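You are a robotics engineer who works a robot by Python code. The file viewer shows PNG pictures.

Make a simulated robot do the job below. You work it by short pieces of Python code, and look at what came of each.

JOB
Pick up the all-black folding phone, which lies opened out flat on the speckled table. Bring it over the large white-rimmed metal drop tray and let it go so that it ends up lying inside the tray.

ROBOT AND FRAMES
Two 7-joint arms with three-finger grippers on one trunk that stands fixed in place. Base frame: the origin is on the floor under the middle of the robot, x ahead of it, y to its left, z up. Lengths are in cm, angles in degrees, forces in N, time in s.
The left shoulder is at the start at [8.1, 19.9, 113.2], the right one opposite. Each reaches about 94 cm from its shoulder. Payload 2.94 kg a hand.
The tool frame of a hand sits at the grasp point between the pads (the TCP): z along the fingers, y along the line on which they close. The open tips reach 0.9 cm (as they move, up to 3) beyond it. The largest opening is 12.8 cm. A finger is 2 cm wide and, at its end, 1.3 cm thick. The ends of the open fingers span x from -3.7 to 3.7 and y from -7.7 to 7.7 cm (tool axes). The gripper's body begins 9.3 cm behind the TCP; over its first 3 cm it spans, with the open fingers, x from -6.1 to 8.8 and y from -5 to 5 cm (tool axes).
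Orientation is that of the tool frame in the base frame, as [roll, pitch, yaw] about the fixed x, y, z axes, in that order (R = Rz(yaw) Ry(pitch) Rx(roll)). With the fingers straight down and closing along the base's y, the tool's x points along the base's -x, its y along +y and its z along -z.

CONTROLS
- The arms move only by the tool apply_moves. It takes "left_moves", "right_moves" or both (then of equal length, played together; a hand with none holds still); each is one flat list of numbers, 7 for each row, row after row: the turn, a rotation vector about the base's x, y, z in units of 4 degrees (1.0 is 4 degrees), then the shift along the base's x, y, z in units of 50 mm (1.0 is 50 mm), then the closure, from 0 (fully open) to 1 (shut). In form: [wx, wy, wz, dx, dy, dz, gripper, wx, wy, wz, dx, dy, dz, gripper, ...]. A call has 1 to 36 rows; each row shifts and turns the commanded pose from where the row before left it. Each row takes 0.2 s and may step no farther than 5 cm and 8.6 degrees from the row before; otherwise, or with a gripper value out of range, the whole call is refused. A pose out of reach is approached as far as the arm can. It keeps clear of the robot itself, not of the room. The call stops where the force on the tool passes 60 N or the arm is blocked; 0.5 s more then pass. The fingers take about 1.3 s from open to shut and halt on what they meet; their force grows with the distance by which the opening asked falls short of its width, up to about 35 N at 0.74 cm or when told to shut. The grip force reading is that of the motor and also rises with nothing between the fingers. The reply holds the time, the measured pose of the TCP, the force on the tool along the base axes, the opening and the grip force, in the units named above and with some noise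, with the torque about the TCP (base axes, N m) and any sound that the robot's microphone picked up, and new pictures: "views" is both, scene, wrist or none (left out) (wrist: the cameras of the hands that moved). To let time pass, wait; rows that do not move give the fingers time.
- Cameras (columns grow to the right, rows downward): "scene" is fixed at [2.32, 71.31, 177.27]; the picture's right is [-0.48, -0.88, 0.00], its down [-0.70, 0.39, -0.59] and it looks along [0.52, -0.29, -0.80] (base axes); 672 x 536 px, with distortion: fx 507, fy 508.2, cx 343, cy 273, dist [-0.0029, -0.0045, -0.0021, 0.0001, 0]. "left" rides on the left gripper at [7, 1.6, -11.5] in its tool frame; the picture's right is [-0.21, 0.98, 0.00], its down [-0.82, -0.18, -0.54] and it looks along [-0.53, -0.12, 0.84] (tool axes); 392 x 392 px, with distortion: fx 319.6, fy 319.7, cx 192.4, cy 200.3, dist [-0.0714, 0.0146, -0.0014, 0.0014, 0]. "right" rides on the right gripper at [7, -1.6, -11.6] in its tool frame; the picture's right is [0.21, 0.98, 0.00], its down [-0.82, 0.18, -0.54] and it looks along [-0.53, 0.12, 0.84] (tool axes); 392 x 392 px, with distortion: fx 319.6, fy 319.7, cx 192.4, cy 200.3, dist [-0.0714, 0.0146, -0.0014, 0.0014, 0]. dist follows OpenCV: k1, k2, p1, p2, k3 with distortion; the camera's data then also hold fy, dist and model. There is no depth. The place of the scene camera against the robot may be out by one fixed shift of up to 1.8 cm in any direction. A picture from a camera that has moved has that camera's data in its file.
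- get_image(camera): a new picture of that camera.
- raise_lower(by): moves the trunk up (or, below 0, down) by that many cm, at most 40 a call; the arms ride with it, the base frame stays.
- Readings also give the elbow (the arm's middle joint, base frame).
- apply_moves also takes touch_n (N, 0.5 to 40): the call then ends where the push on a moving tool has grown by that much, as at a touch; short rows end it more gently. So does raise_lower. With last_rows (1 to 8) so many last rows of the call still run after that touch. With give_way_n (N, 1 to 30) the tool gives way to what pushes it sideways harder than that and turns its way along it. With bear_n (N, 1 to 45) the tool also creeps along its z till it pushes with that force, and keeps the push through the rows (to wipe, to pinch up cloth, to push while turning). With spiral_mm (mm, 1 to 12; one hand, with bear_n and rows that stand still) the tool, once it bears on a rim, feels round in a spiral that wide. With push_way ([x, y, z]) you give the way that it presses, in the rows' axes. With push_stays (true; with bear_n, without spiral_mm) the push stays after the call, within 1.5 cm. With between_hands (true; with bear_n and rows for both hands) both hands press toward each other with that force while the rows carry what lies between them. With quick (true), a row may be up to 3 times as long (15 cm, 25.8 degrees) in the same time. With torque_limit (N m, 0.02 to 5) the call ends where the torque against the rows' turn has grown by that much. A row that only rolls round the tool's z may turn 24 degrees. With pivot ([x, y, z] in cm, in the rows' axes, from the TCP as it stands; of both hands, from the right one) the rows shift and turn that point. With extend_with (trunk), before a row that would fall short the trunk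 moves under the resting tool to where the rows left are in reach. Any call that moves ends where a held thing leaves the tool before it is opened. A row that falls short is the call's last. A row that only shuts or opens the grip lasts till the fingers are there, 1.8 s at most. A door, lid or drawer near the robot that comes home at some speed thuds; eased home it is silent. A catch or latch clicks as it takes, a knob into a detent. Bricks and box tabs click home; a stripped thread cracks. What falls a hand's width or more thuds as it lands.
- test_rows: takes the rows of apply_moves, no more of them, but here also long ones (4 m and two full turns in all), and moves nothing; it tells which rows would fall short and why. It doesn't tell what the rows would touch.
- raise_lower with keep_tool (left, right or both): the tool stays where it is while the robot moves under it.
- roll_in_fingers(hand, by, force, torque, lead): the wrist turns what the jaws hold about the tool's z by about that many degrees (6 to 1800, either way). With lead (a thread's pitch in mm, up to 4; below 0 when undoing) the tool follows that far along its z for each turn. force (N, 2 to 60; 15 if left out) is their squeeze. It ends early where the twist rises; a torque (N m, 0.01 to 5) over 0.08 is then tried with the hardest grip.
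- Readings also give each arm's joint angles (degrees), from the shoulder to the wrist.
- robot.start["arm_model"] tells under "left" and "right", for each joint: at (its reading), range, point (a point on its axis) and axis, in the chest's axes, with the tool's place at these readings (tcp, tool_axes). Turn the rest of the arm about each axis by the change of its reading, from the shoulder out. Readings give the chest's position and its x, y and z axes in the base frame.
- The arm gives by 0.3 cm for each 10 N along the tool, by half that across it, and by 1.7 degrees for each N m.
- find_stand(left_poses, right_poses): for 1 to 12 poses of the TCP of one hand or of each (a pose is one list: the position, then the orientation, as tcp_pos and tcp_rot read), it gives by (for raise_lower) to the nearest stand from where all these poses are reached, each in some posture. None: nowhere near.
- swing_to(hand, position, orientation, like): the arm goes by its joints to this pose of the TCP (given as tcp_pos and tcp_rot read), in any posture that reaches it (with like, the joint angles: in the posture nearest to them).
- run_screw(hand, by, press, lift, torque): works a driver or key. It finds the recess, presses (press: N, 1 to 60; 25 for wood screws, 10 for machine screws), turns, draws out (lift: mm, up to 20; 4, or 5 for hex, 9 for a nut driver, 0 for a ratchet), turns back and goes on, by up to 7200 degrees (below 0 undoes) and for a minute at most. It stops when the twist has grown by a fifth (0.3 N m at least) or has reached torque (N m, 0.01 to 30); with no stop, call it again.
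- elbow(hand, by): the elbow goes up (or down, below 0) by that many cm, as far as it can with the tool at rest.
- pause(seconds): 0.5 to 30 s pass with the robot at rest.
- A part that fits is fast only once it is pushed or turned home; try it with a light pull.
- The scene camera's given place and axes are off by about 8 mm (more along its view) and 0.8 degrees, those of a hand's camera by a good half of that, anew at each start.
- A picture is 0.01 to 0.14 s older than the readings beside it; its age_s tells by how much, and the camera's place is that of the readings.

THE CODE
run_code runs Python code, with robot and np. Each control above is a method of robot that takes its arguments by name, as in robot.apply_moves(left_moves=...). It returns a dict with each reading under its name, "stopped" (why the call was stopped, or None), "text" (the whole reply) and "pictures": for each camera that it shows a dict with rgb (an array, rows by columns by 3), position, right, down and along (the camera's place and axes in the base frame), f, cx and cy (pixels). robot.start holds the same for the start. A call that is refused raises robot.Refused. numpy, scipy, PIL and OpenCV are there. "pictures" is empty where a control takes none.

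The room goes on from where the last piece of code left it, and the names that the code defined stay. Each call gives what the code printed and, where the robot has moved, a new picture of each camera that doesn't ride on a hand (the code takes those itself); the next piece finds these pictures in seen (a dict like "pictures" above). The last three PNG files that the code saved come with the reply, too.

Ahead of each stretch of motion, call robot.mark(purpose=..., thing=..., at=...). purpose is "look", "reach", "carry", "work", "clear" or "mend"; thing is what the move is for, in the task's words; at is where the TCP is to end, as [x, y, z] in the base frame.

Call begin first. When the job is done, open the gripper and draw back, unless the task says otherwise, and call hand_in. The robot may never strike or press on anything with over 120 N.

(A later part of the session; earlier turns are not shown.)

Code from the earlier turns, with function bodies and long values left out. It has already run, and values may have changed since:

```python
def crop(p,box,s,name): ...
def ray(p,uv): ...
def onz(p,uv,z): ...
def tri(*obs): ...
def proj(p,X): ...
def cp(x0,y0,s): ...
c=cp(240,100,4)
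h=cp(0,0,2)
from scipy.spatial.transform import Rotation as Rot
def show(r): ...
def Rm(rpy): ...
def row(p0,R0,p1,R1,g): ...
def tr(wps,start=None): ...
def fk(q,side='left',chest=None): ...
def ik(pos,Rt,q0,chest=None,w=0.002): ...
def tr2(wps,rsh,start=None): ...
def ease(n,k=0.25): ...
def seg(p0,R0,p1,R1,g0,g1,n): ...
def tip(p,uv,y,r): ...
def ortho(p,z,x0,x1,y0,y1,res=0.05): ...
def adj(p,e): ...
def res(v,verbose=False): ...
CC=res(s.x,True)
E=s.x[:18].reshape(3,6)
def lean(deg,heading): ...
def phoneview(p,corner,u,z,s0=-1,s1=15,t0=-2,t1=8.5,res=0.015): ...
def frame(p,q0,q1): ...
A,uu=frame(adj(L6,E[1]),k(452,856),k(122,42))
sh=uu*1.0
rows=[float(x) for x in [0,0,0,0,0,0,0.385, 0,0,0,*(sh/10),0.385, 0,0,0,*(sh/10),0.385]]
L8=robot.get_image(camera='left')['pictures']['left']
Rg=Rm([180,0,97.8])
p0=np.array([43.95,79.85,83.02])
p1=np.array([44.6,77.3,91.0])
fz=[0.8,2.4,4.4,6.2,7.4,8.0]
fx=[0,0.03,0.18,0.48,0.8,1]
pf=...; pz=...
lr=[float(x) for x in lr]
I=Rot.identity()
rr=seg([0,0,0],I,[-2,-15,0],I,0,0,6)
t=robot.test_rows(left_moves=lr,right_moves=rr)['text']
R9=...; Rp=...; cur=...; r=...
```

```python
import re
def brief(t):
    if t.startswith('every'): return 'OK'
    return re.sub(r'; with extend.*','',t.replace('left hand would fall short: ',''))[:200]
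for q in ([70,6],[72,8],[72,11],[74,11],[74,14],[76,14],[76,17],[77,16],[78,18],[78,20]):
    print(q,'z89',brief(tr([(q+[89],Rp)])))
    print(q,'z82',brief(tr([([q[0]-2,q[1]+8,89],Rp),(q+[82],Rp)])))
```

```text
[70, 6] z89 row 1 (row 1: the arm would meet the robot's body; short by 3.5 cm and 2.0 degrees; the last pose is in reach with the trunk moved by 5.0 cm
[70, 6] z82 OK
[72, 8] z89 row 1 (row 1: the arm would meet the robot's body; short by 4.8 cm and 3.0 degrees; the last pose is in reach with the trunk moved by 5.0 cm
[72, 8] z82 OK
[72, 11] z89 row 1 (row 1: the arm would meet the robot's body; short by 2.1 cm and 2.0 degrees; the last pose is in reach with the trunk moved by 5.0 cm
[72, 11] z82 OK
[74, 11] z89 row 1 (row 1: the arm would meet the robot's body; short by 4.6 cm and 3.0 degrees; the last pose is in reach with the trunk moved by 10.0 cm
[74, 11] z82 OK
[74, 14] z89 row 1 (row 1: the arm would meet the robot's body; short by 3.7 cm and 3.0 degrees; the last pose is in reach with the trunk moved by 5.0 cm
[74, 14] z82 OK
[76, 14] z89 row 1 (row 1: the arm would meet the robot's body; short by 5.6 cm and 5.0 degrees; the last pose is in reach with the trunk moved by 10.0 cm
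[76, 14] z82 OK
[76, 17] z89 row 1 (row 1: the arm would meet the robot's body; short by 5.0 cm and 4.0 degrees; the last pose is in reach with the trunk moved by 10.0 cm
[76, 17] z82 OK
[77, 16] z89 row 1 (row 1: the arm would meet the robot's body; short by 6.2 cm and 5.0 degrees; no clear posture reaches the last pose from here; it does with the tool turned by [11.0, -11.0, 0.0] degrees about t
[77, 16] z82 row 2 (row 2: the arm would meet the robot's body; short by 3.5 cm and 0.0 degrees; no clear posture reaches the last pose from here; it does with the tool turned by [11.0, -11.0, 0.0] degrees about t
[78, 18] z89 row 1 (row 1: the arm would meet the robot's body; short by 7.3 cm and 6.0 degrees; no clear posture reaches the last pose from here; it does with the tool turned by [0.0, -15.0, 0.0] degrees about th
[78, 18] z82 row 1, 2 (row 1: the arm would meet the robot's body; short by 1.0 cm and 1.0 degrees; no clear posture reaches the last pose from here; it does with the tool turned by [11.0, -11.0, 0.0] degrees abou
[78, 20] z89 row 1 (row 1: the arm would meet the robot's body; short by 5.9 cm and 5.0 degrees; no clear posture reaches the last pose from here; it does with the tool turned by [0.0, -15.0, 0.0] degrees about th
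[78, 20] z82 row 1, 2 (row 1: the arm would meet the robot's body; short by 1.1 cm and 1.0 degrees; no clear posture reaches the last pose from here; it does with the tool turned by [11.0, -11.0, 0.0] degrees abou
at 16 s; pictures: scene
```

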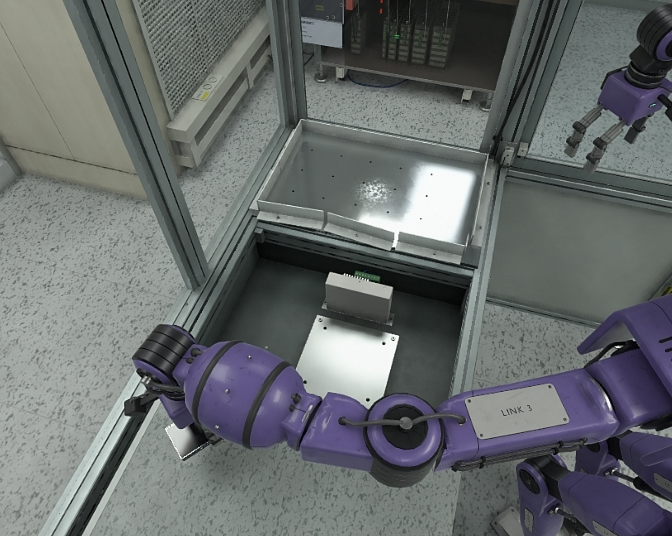

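```python
from scipy.interpolate import PchipInterpolator
def path(W,n,g,k_=0.25):
    # W rows: x,y,z,yaw,lean (toward heading -40)
    W=np.array(W,float);d=np.r_[0,np.cumsum(np.sqrt((np.diff(W[:,:3],axis=0)**2).sum(1)+(0.4*np.diff(W[:,4]))**2))]
    Q=PchipInterpolator(d,W)(ease(n,k_)*d[-1]);Rs=[lean(q[4],-40)*Rm([180,0,q[3]]) for q in Q];rows=[]
    for i in range(n): rows+=row(Q[i,:3],Rs[i],Q[i+1,:3],Rs[i+1],g)
    return [float(x) for x in rows],Q,Rs
for T in ([74.8,10.0],[74.3,10.4],[74,11]):
  for ln in (8,12,16):
    W=[[*cur['pos'],97.8,0],[60,46,91,70,0],[71,19,90.3,49,ln*.8],[T[0]-.3,T[1]+.8,88.5,45,ln],[*T,85.5,45,ln*.5],[*T,83.3,45,0]]
    rows,Q,Rs=path(W,24,0.58)
    print(T,ln,np.linalg.norm(np.diff(Q[:,:3],axis=0),axis=1).max().round(1),brief(robot.test_rows(left_moves=rows+[0,0,0,0,0,-.25,.58]*2)['text']))
R9a=adj(R9,E[2])
for q0,q1 in [((442,422),(599,469)),((357,467),(511,510)),((279,510),(431,548)),((476,261),(668,333))]: print(tri((CC['R'],h(*q0)),(R9a,h(*q1))))
```

```text
[74.8, 10.0] 8 4.8 row 23 (row 23: the arm would meet the robot's body; short by 0.9 cm and 2.0 degrees; the last pose is in reach with the trunk moved by 5.0 cm
[74.8, 10.0] 12 4.9 row 23 (row 23: the arm would meet the robot's body; short by 1.0 cm and 3.0 degrees; the last pose is in reach with the trunk moved by 5.0 cm
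[74.8, 10.0] 16 4.9 row 23 (row 23: the arm would meet the robot's body; short by 0.9 cm and 3.0 degrees; the last pose is in reach with the trunk moved by 5.0 cm
[74.3, 10.4] 8 4.7 row 23 (row 23: the arm would meet the robot's body; short by 1.2 cm and 2.0 degrees; another posture of the arm reaches the last pose
[74.3, 10.4] 12 4.8 row 23 (row 23: the arm would meet the robot's body; short by 0.9 cm and 2.0 degrees; another posture of the arm reaches the last pose
[74.3, 10.4] 16 4.8 row 24 (row 24: the arm would meet the robot's body; short by 0.4 cm and 2.0 degrees; another posture of the arm reaches the last pose
[74, 11] 8 4.6 OK
[74, 11] 12 4.7 OK
[74, 11] 16 4.8 row 24 (row 24: the arm would meet the robot's body; short by 0.4 cm and 2.0 degrees; another posture of the arm reaches the last pose
(array([73.96,  9.87, 79.14]), [np.float64(0.02), np.float64(0.02)])
(array([80.36,  3.96, 78.85]), [np.float64(0.03), np.float64(0.03)])
(array([86.49, -2.07, 79.12]), [np.float64(0.05), np.float64(0.05)])
(array([58.98,  7.89, 82.5 ]), [np.float64(0.08), np.float64(0.08)])
at 16 s; pictures: scene
```

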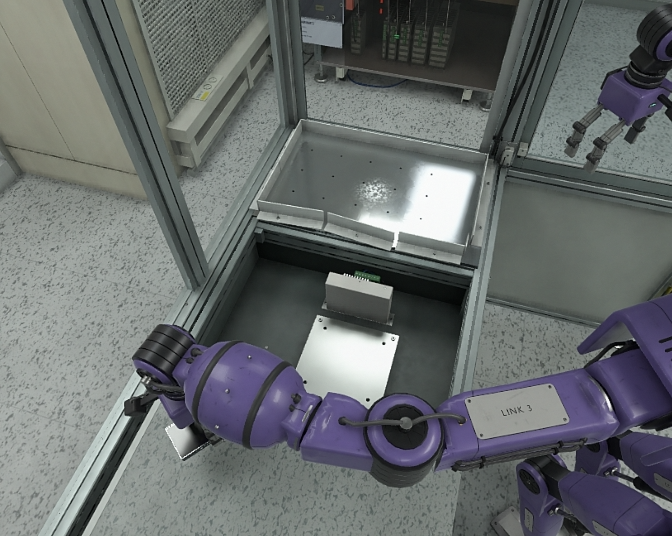

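```python
T=[74.4,10.2]
W=[[*cur['pos'],97.8,0],[60,46,91,70,0],[71,19,90.3,49,8],[T[0]-.3,T[1]+.8,88.3,45,10],[*T,86,45,7.5],[*T,84.0,45,4]]
rows,Q,Rs=path(W,24,0.58)
down=row(Q[-1,:3],Rs[-1],[*T,83.0],lean(2,-40)*Rp,.58)+row(np.array([*T,83.0]),lean(2,-40)*Rp,[*T,82.3],lean(.7,-40)*Rp,.58)+[0,0,0,0,0,-.06,.58]*4
down=[float(x) for x in down]
t=robot.test_rows(left_moves=rows+down)['text'];print(t)
if t.startswith('every'):
    robot.mark(purpose='carry',thing='all-black folding phone',at=[*T,82.1])
    r=robot.apply_moves(left_moves=rows,views='both');show(r);r10=r
    L10=robot.get_image(camera='left')['pictures']['left'];crop(L10,(0,0,392,392),2,'a.png')
    R10=robot.get_image(camera='right')['pictures']['right'];crop(R10,(0,0,392,392),2,'b.png')
```

```text
every row is in reach
time_s: 21.3
left_tcp_pos: [74.46, 10.34, 84.21]
left_tcp_rot: [176.0, -0.5, 45.1]
left_wrist_force: [0.4, -0.2, -2.4]
left_moment: [0.01, 0.0, 0.0]
left_grip_width: 6.78
left_grip_force: 34.9
left_joint angles: [92.0, 35.3, -31.9, 63.8, 53.6, -101.4, -101.4]
left_elbow: [44.15, 27.47, 100.87]
right_tcp_pos: [50.57, -14.18, 110.35]
right_tcp_rot: [180.0, 0.0, -179.9]
right_wrist_force: [0.0, -0.2, 0.1]
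right_moment: [-0.02, -0.02, -0.02]
right_grip_width: 12.8
right_grip_force: 0.1
right_joint angles: [121.1, 74.9, -55.9, 113.2, -69.4, 107.3, -109.0]
right_elbow: [37.68, -43.11, 122.83]
left joints allow a turn about the tool's z of: [70.0, -320.0]
trunk travel left (down, up): [-34.8, 19.9]
chest position: [6.71, 0.06, 114.39]
chest axes: [[0.847, 0.0, -0.5316], [0.0, 1.0, 0.0001], [0.5316, -0.0001, 0.847]]
at 21 s; pictures: scene, a.png, b.png
```

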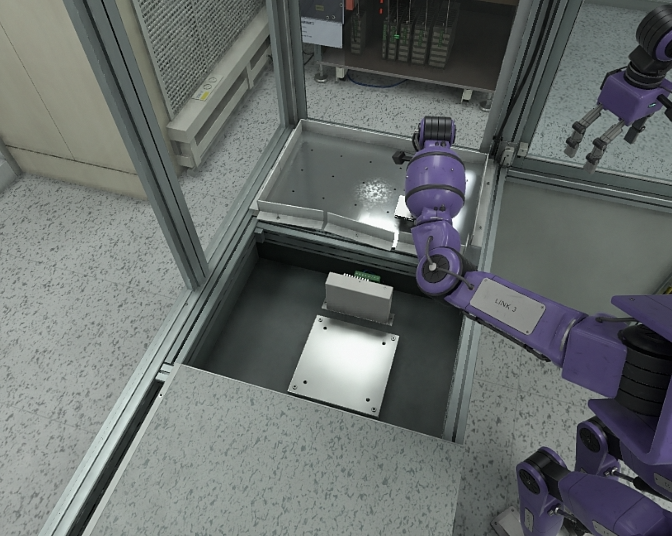

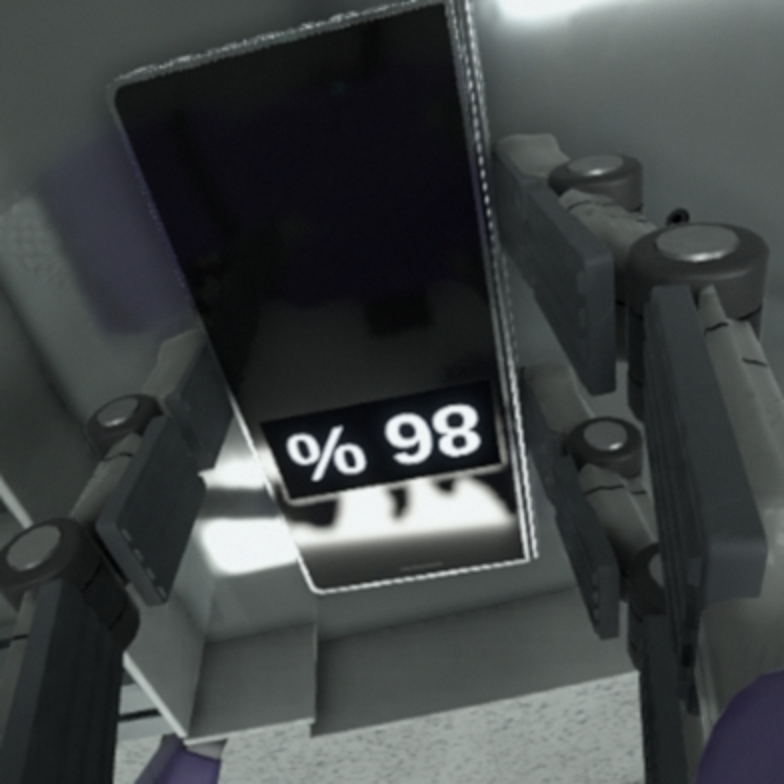

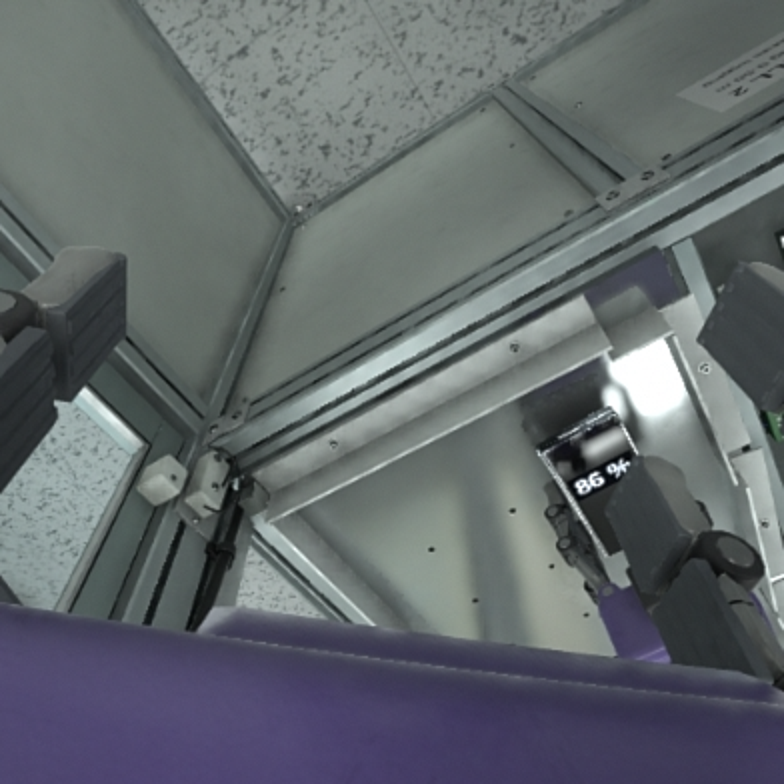

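```python
robot.mark(purpose='carry',thing='all-black folding phone',at=[*T,82.1])
r=robot.apply_moves(left_moves=down,views='both',touch_n=3);show(r);r11=r
L11=robot.get_image(camera='left')['pictures']['left'];crop(L11,(0,0,392,392),2,'a.png')
R11=robot.get_image(camera='right')['pictures']['right'];crop(R11,(220,130,392,330),5,'b.png')
```

```text
time_s: 23.0
left_tcp_pos: [74.29, 10.29, 82.17]
left_tcp_rot: [179.4, -0.3, 45.2]
left_wrist_force: [-0.7, 0.0, -2.5]
left_moment: [-0.01, 0.02, 0.02]
left_grip_width: 6.78
left_grip_force: 34.5
left_joint angles: [93.0, 33.4, -33.9, 59.0, 52.6, -101.4, -102.6]
left_elbow: [44.3, 26.1, 100.74]
right_tcp_pos: [50.56, -14.17, 110.36]
right_tcp_rot: [180.0, 0.0, -179.9]
right_wrist_force: [0.2, -0.3, -0.3]
right_moment: [-0.01, -0.02, 0.04]
right_grip_width: 12.8
right_grip_force: 0.1
right_joint angles: [121.1, 74.9, -55.9, 113.2, -69.4, 107.3, -109.0]
right_elbow: [37.68, -43.11, 122.83]
left joints allow a turn about the tool's z of: [70.0, -320.0]
trunk travel left (down, up): [-34.8, 19.9]
chest position: [6.69, 0.07, 114.39]
chest axes: [[0.847, 0.0, -0.5315], [0.0, 1.0, 0.0], [0.5315, 0.0, 0.847]]
stopped in row 5 (left hand): the force on the tool changed by as much as was asked; the commanded pose now lies on the row's line, as far along as the tool got
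at 23 s; pictures: scene, a.png, b.png
```

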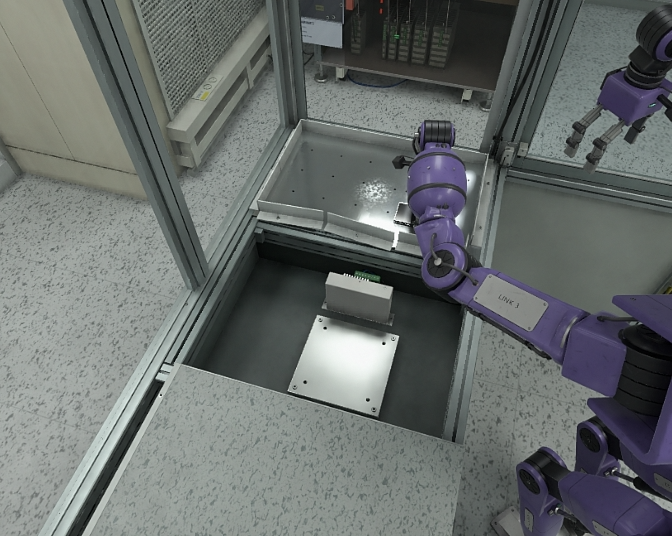

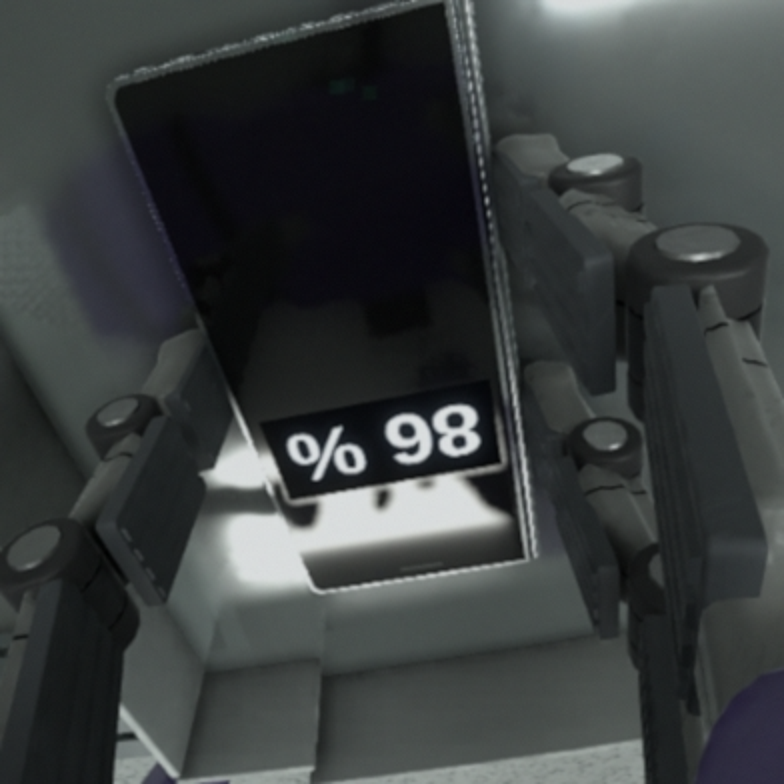

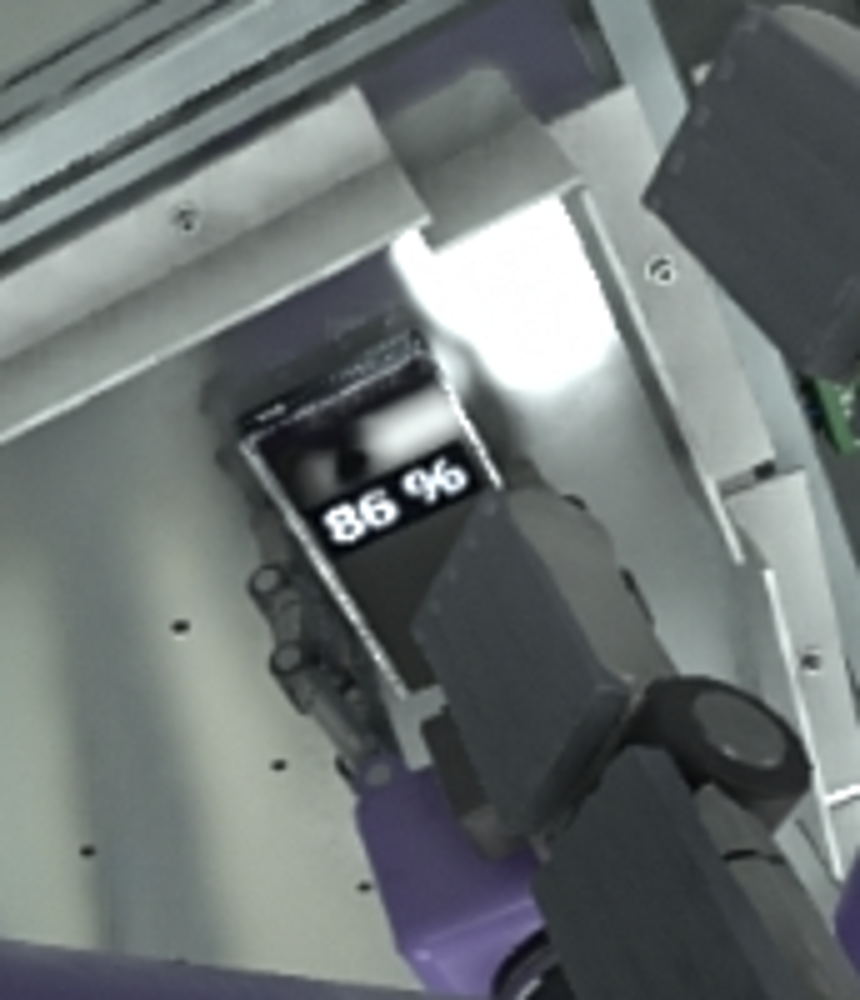

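```python
W=[[*T,82.17,45,0.7],[T[0]-.1,T[1]+.1,84.5,45,5],[T[0]-.8,T[1]+.8,88.5,45,9],[70,15,94,45,10],[65,21,98,45,10]]
rows,Q,Rs=path(W,9,0.29)
for i in range(9): rows[7*i+6]=float(0.29*np.clip((95-Q[i+1,2])/7,0,1))
rows=[0,0,0,0,0,0,0.29]+rows
t=robot.test_rows(left_moves=rows)['text'];print(t)
if t.startswith('every'):
    robot.mark(purpose='clear',thing='all-black folding phone',at=[65,21,98])
    r=robot.apply_moves(left_moves=rows,views='both');show(r);r12=r
    L12=robot.get_image(camera='left')['pictures']['left'];crop(L12,(0,0,392,392),2,'a.png')
    R12=robot.get_image(camera='right')['pictures']['right'];crop(R12,(220,130,392,330),5,'b.png')
    crop(r['pictures']['scene'],(240,100,520,290),4,'c.png')
```

```text
every row is in reach
time_s: 26.1
left_tcp_pos: [64.99, 21.04, 98.13]
left_tcp_rot: [170.1, -1.2, 45.4]
left_wrist_force: [0.0, -0.3, -0.2]
left_moment: [-0.01, 0.01, 0.01]
left_grip_width: 12.77
left_grip_force: 0.0
left_joint angles: [90.5, 67.2, -34.4, 96.3, 82.1, -101.7, -89.2]
left_elbow: [37.74, 43.54, 109.41]
right_tcp_pos: [50.55, -14.16, 110.37]
right_tcp_rot: [180.0, 0.0, -179.9]
right_wrist_force: [-0.1, -0.2, -0.4]
right_moment: [0.01, 0.01, -0.01]
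right_grip_width: 12.8
right_grip_force: 0.0
right_joint angles: [121.2, 74.9, -55.9, 113.2, -69.4, 107.3, -109.0]
right_elbow: [37.68, -43.11, 122.83]
left joints allow a turn about the tool's z of: [80.0, -260.0]
trunk travel left (down, up): [-34.8, 19.9]
chest position: [6.69, 0.06, 114.34]
chest axes: [[0.8468, 0.0001, -0.5319], [-0.0001, 1.0, 0.0001], [0.5319, 0.0, 0.8468]]
at 26 s; pictures: scene, a.png, b.png, c.png
```

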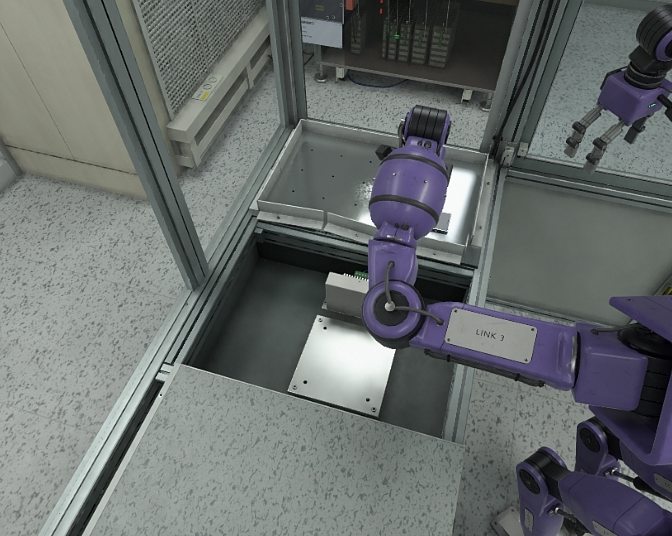

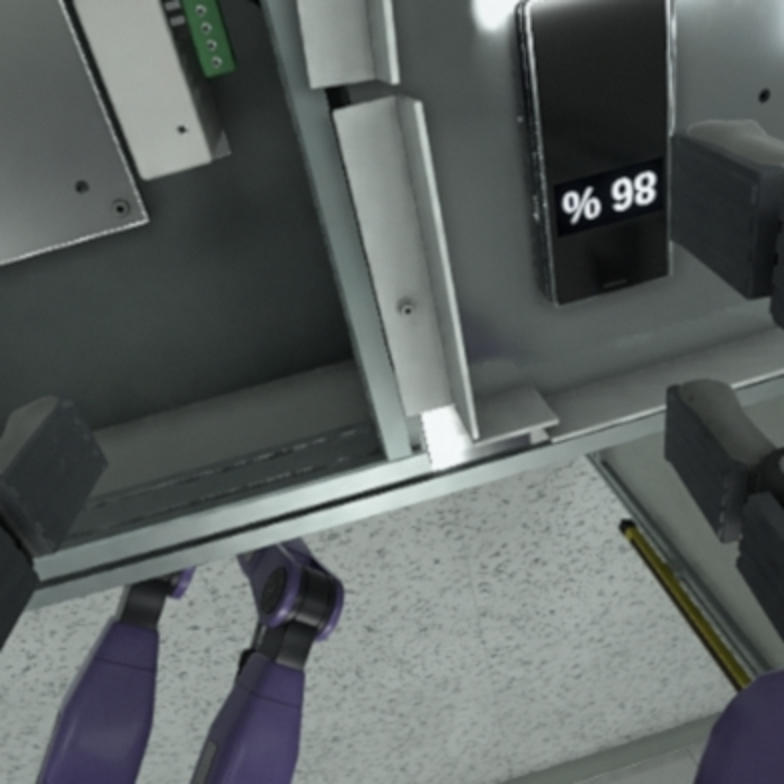

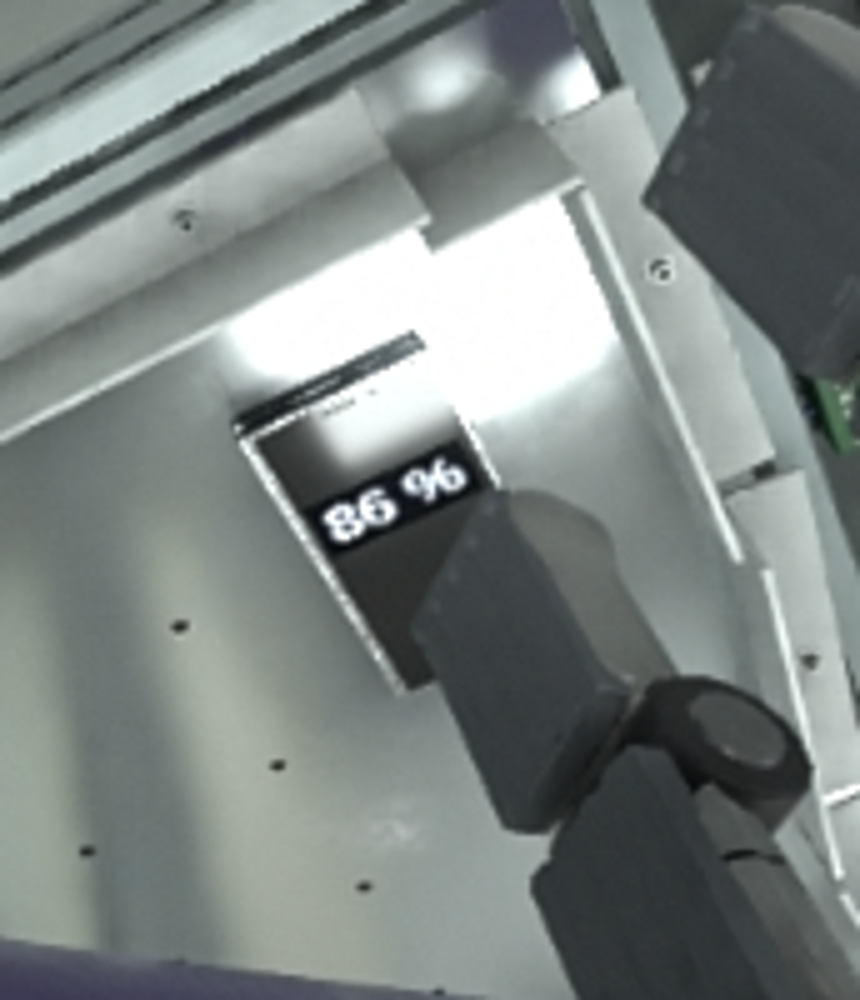

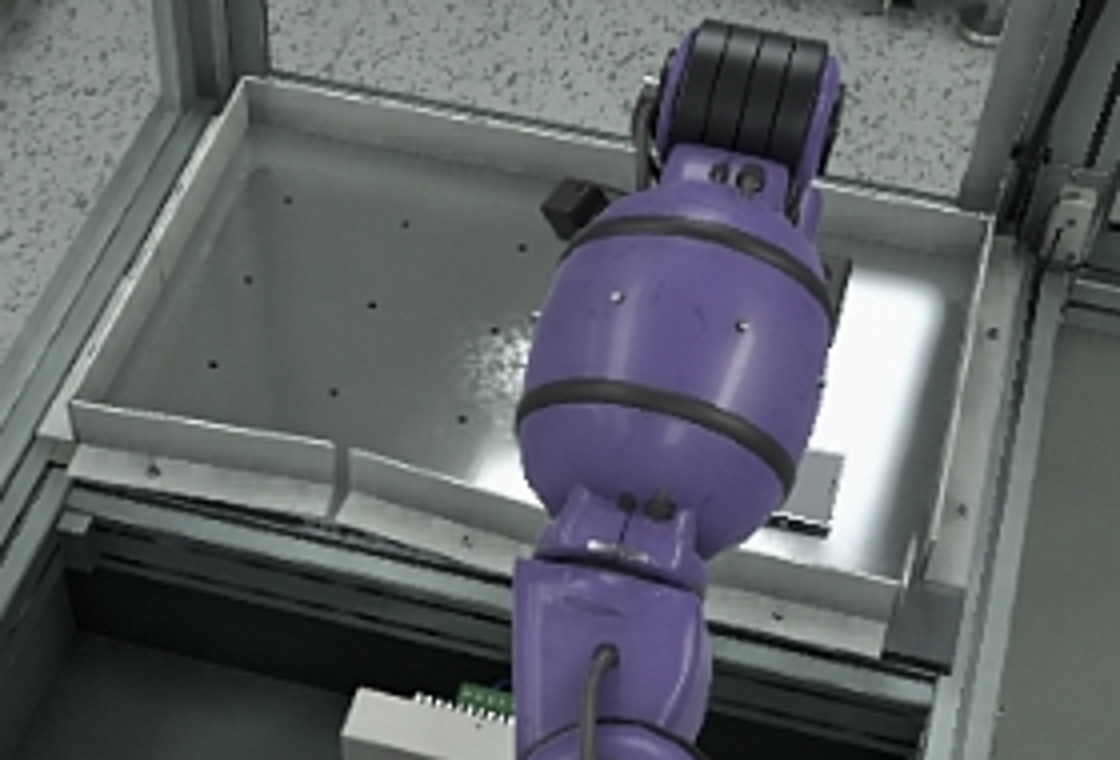

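```python
for s_ in (3,5,11):
    r=robot.pause(seconds=s_)
    p=robot.get_image(camera='left')['pictures']['left'];lit=(p['rgb'][84:114,280:330].min(2)>180).sum();print(r['time_s'],lit)
    if lit<20: break
crop(p,(0,0,392,392),2,'a.png')
```

```text
29.1 258
34.1 201
45.1 250
at 45 s; pictures: scene, a.png
```

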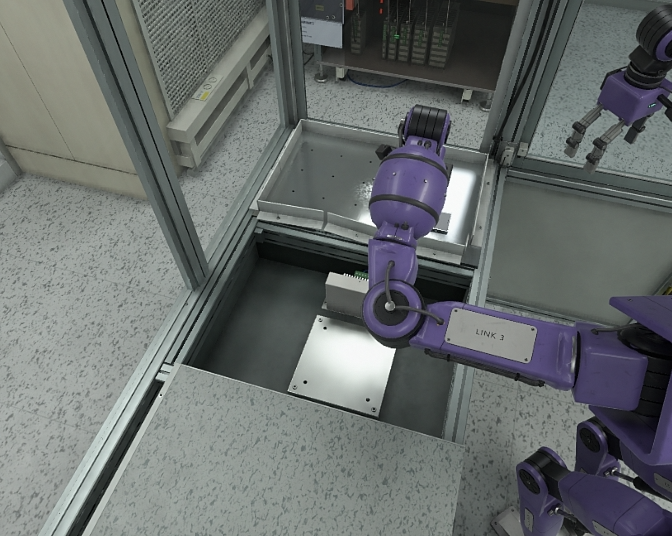

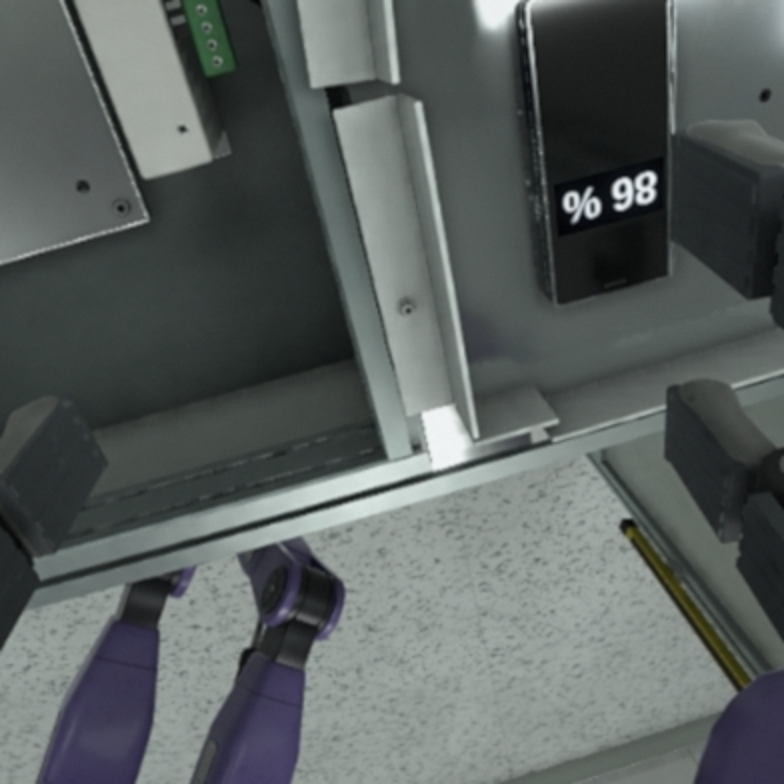

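Request:
hand_in()

```text
Handed in.
```

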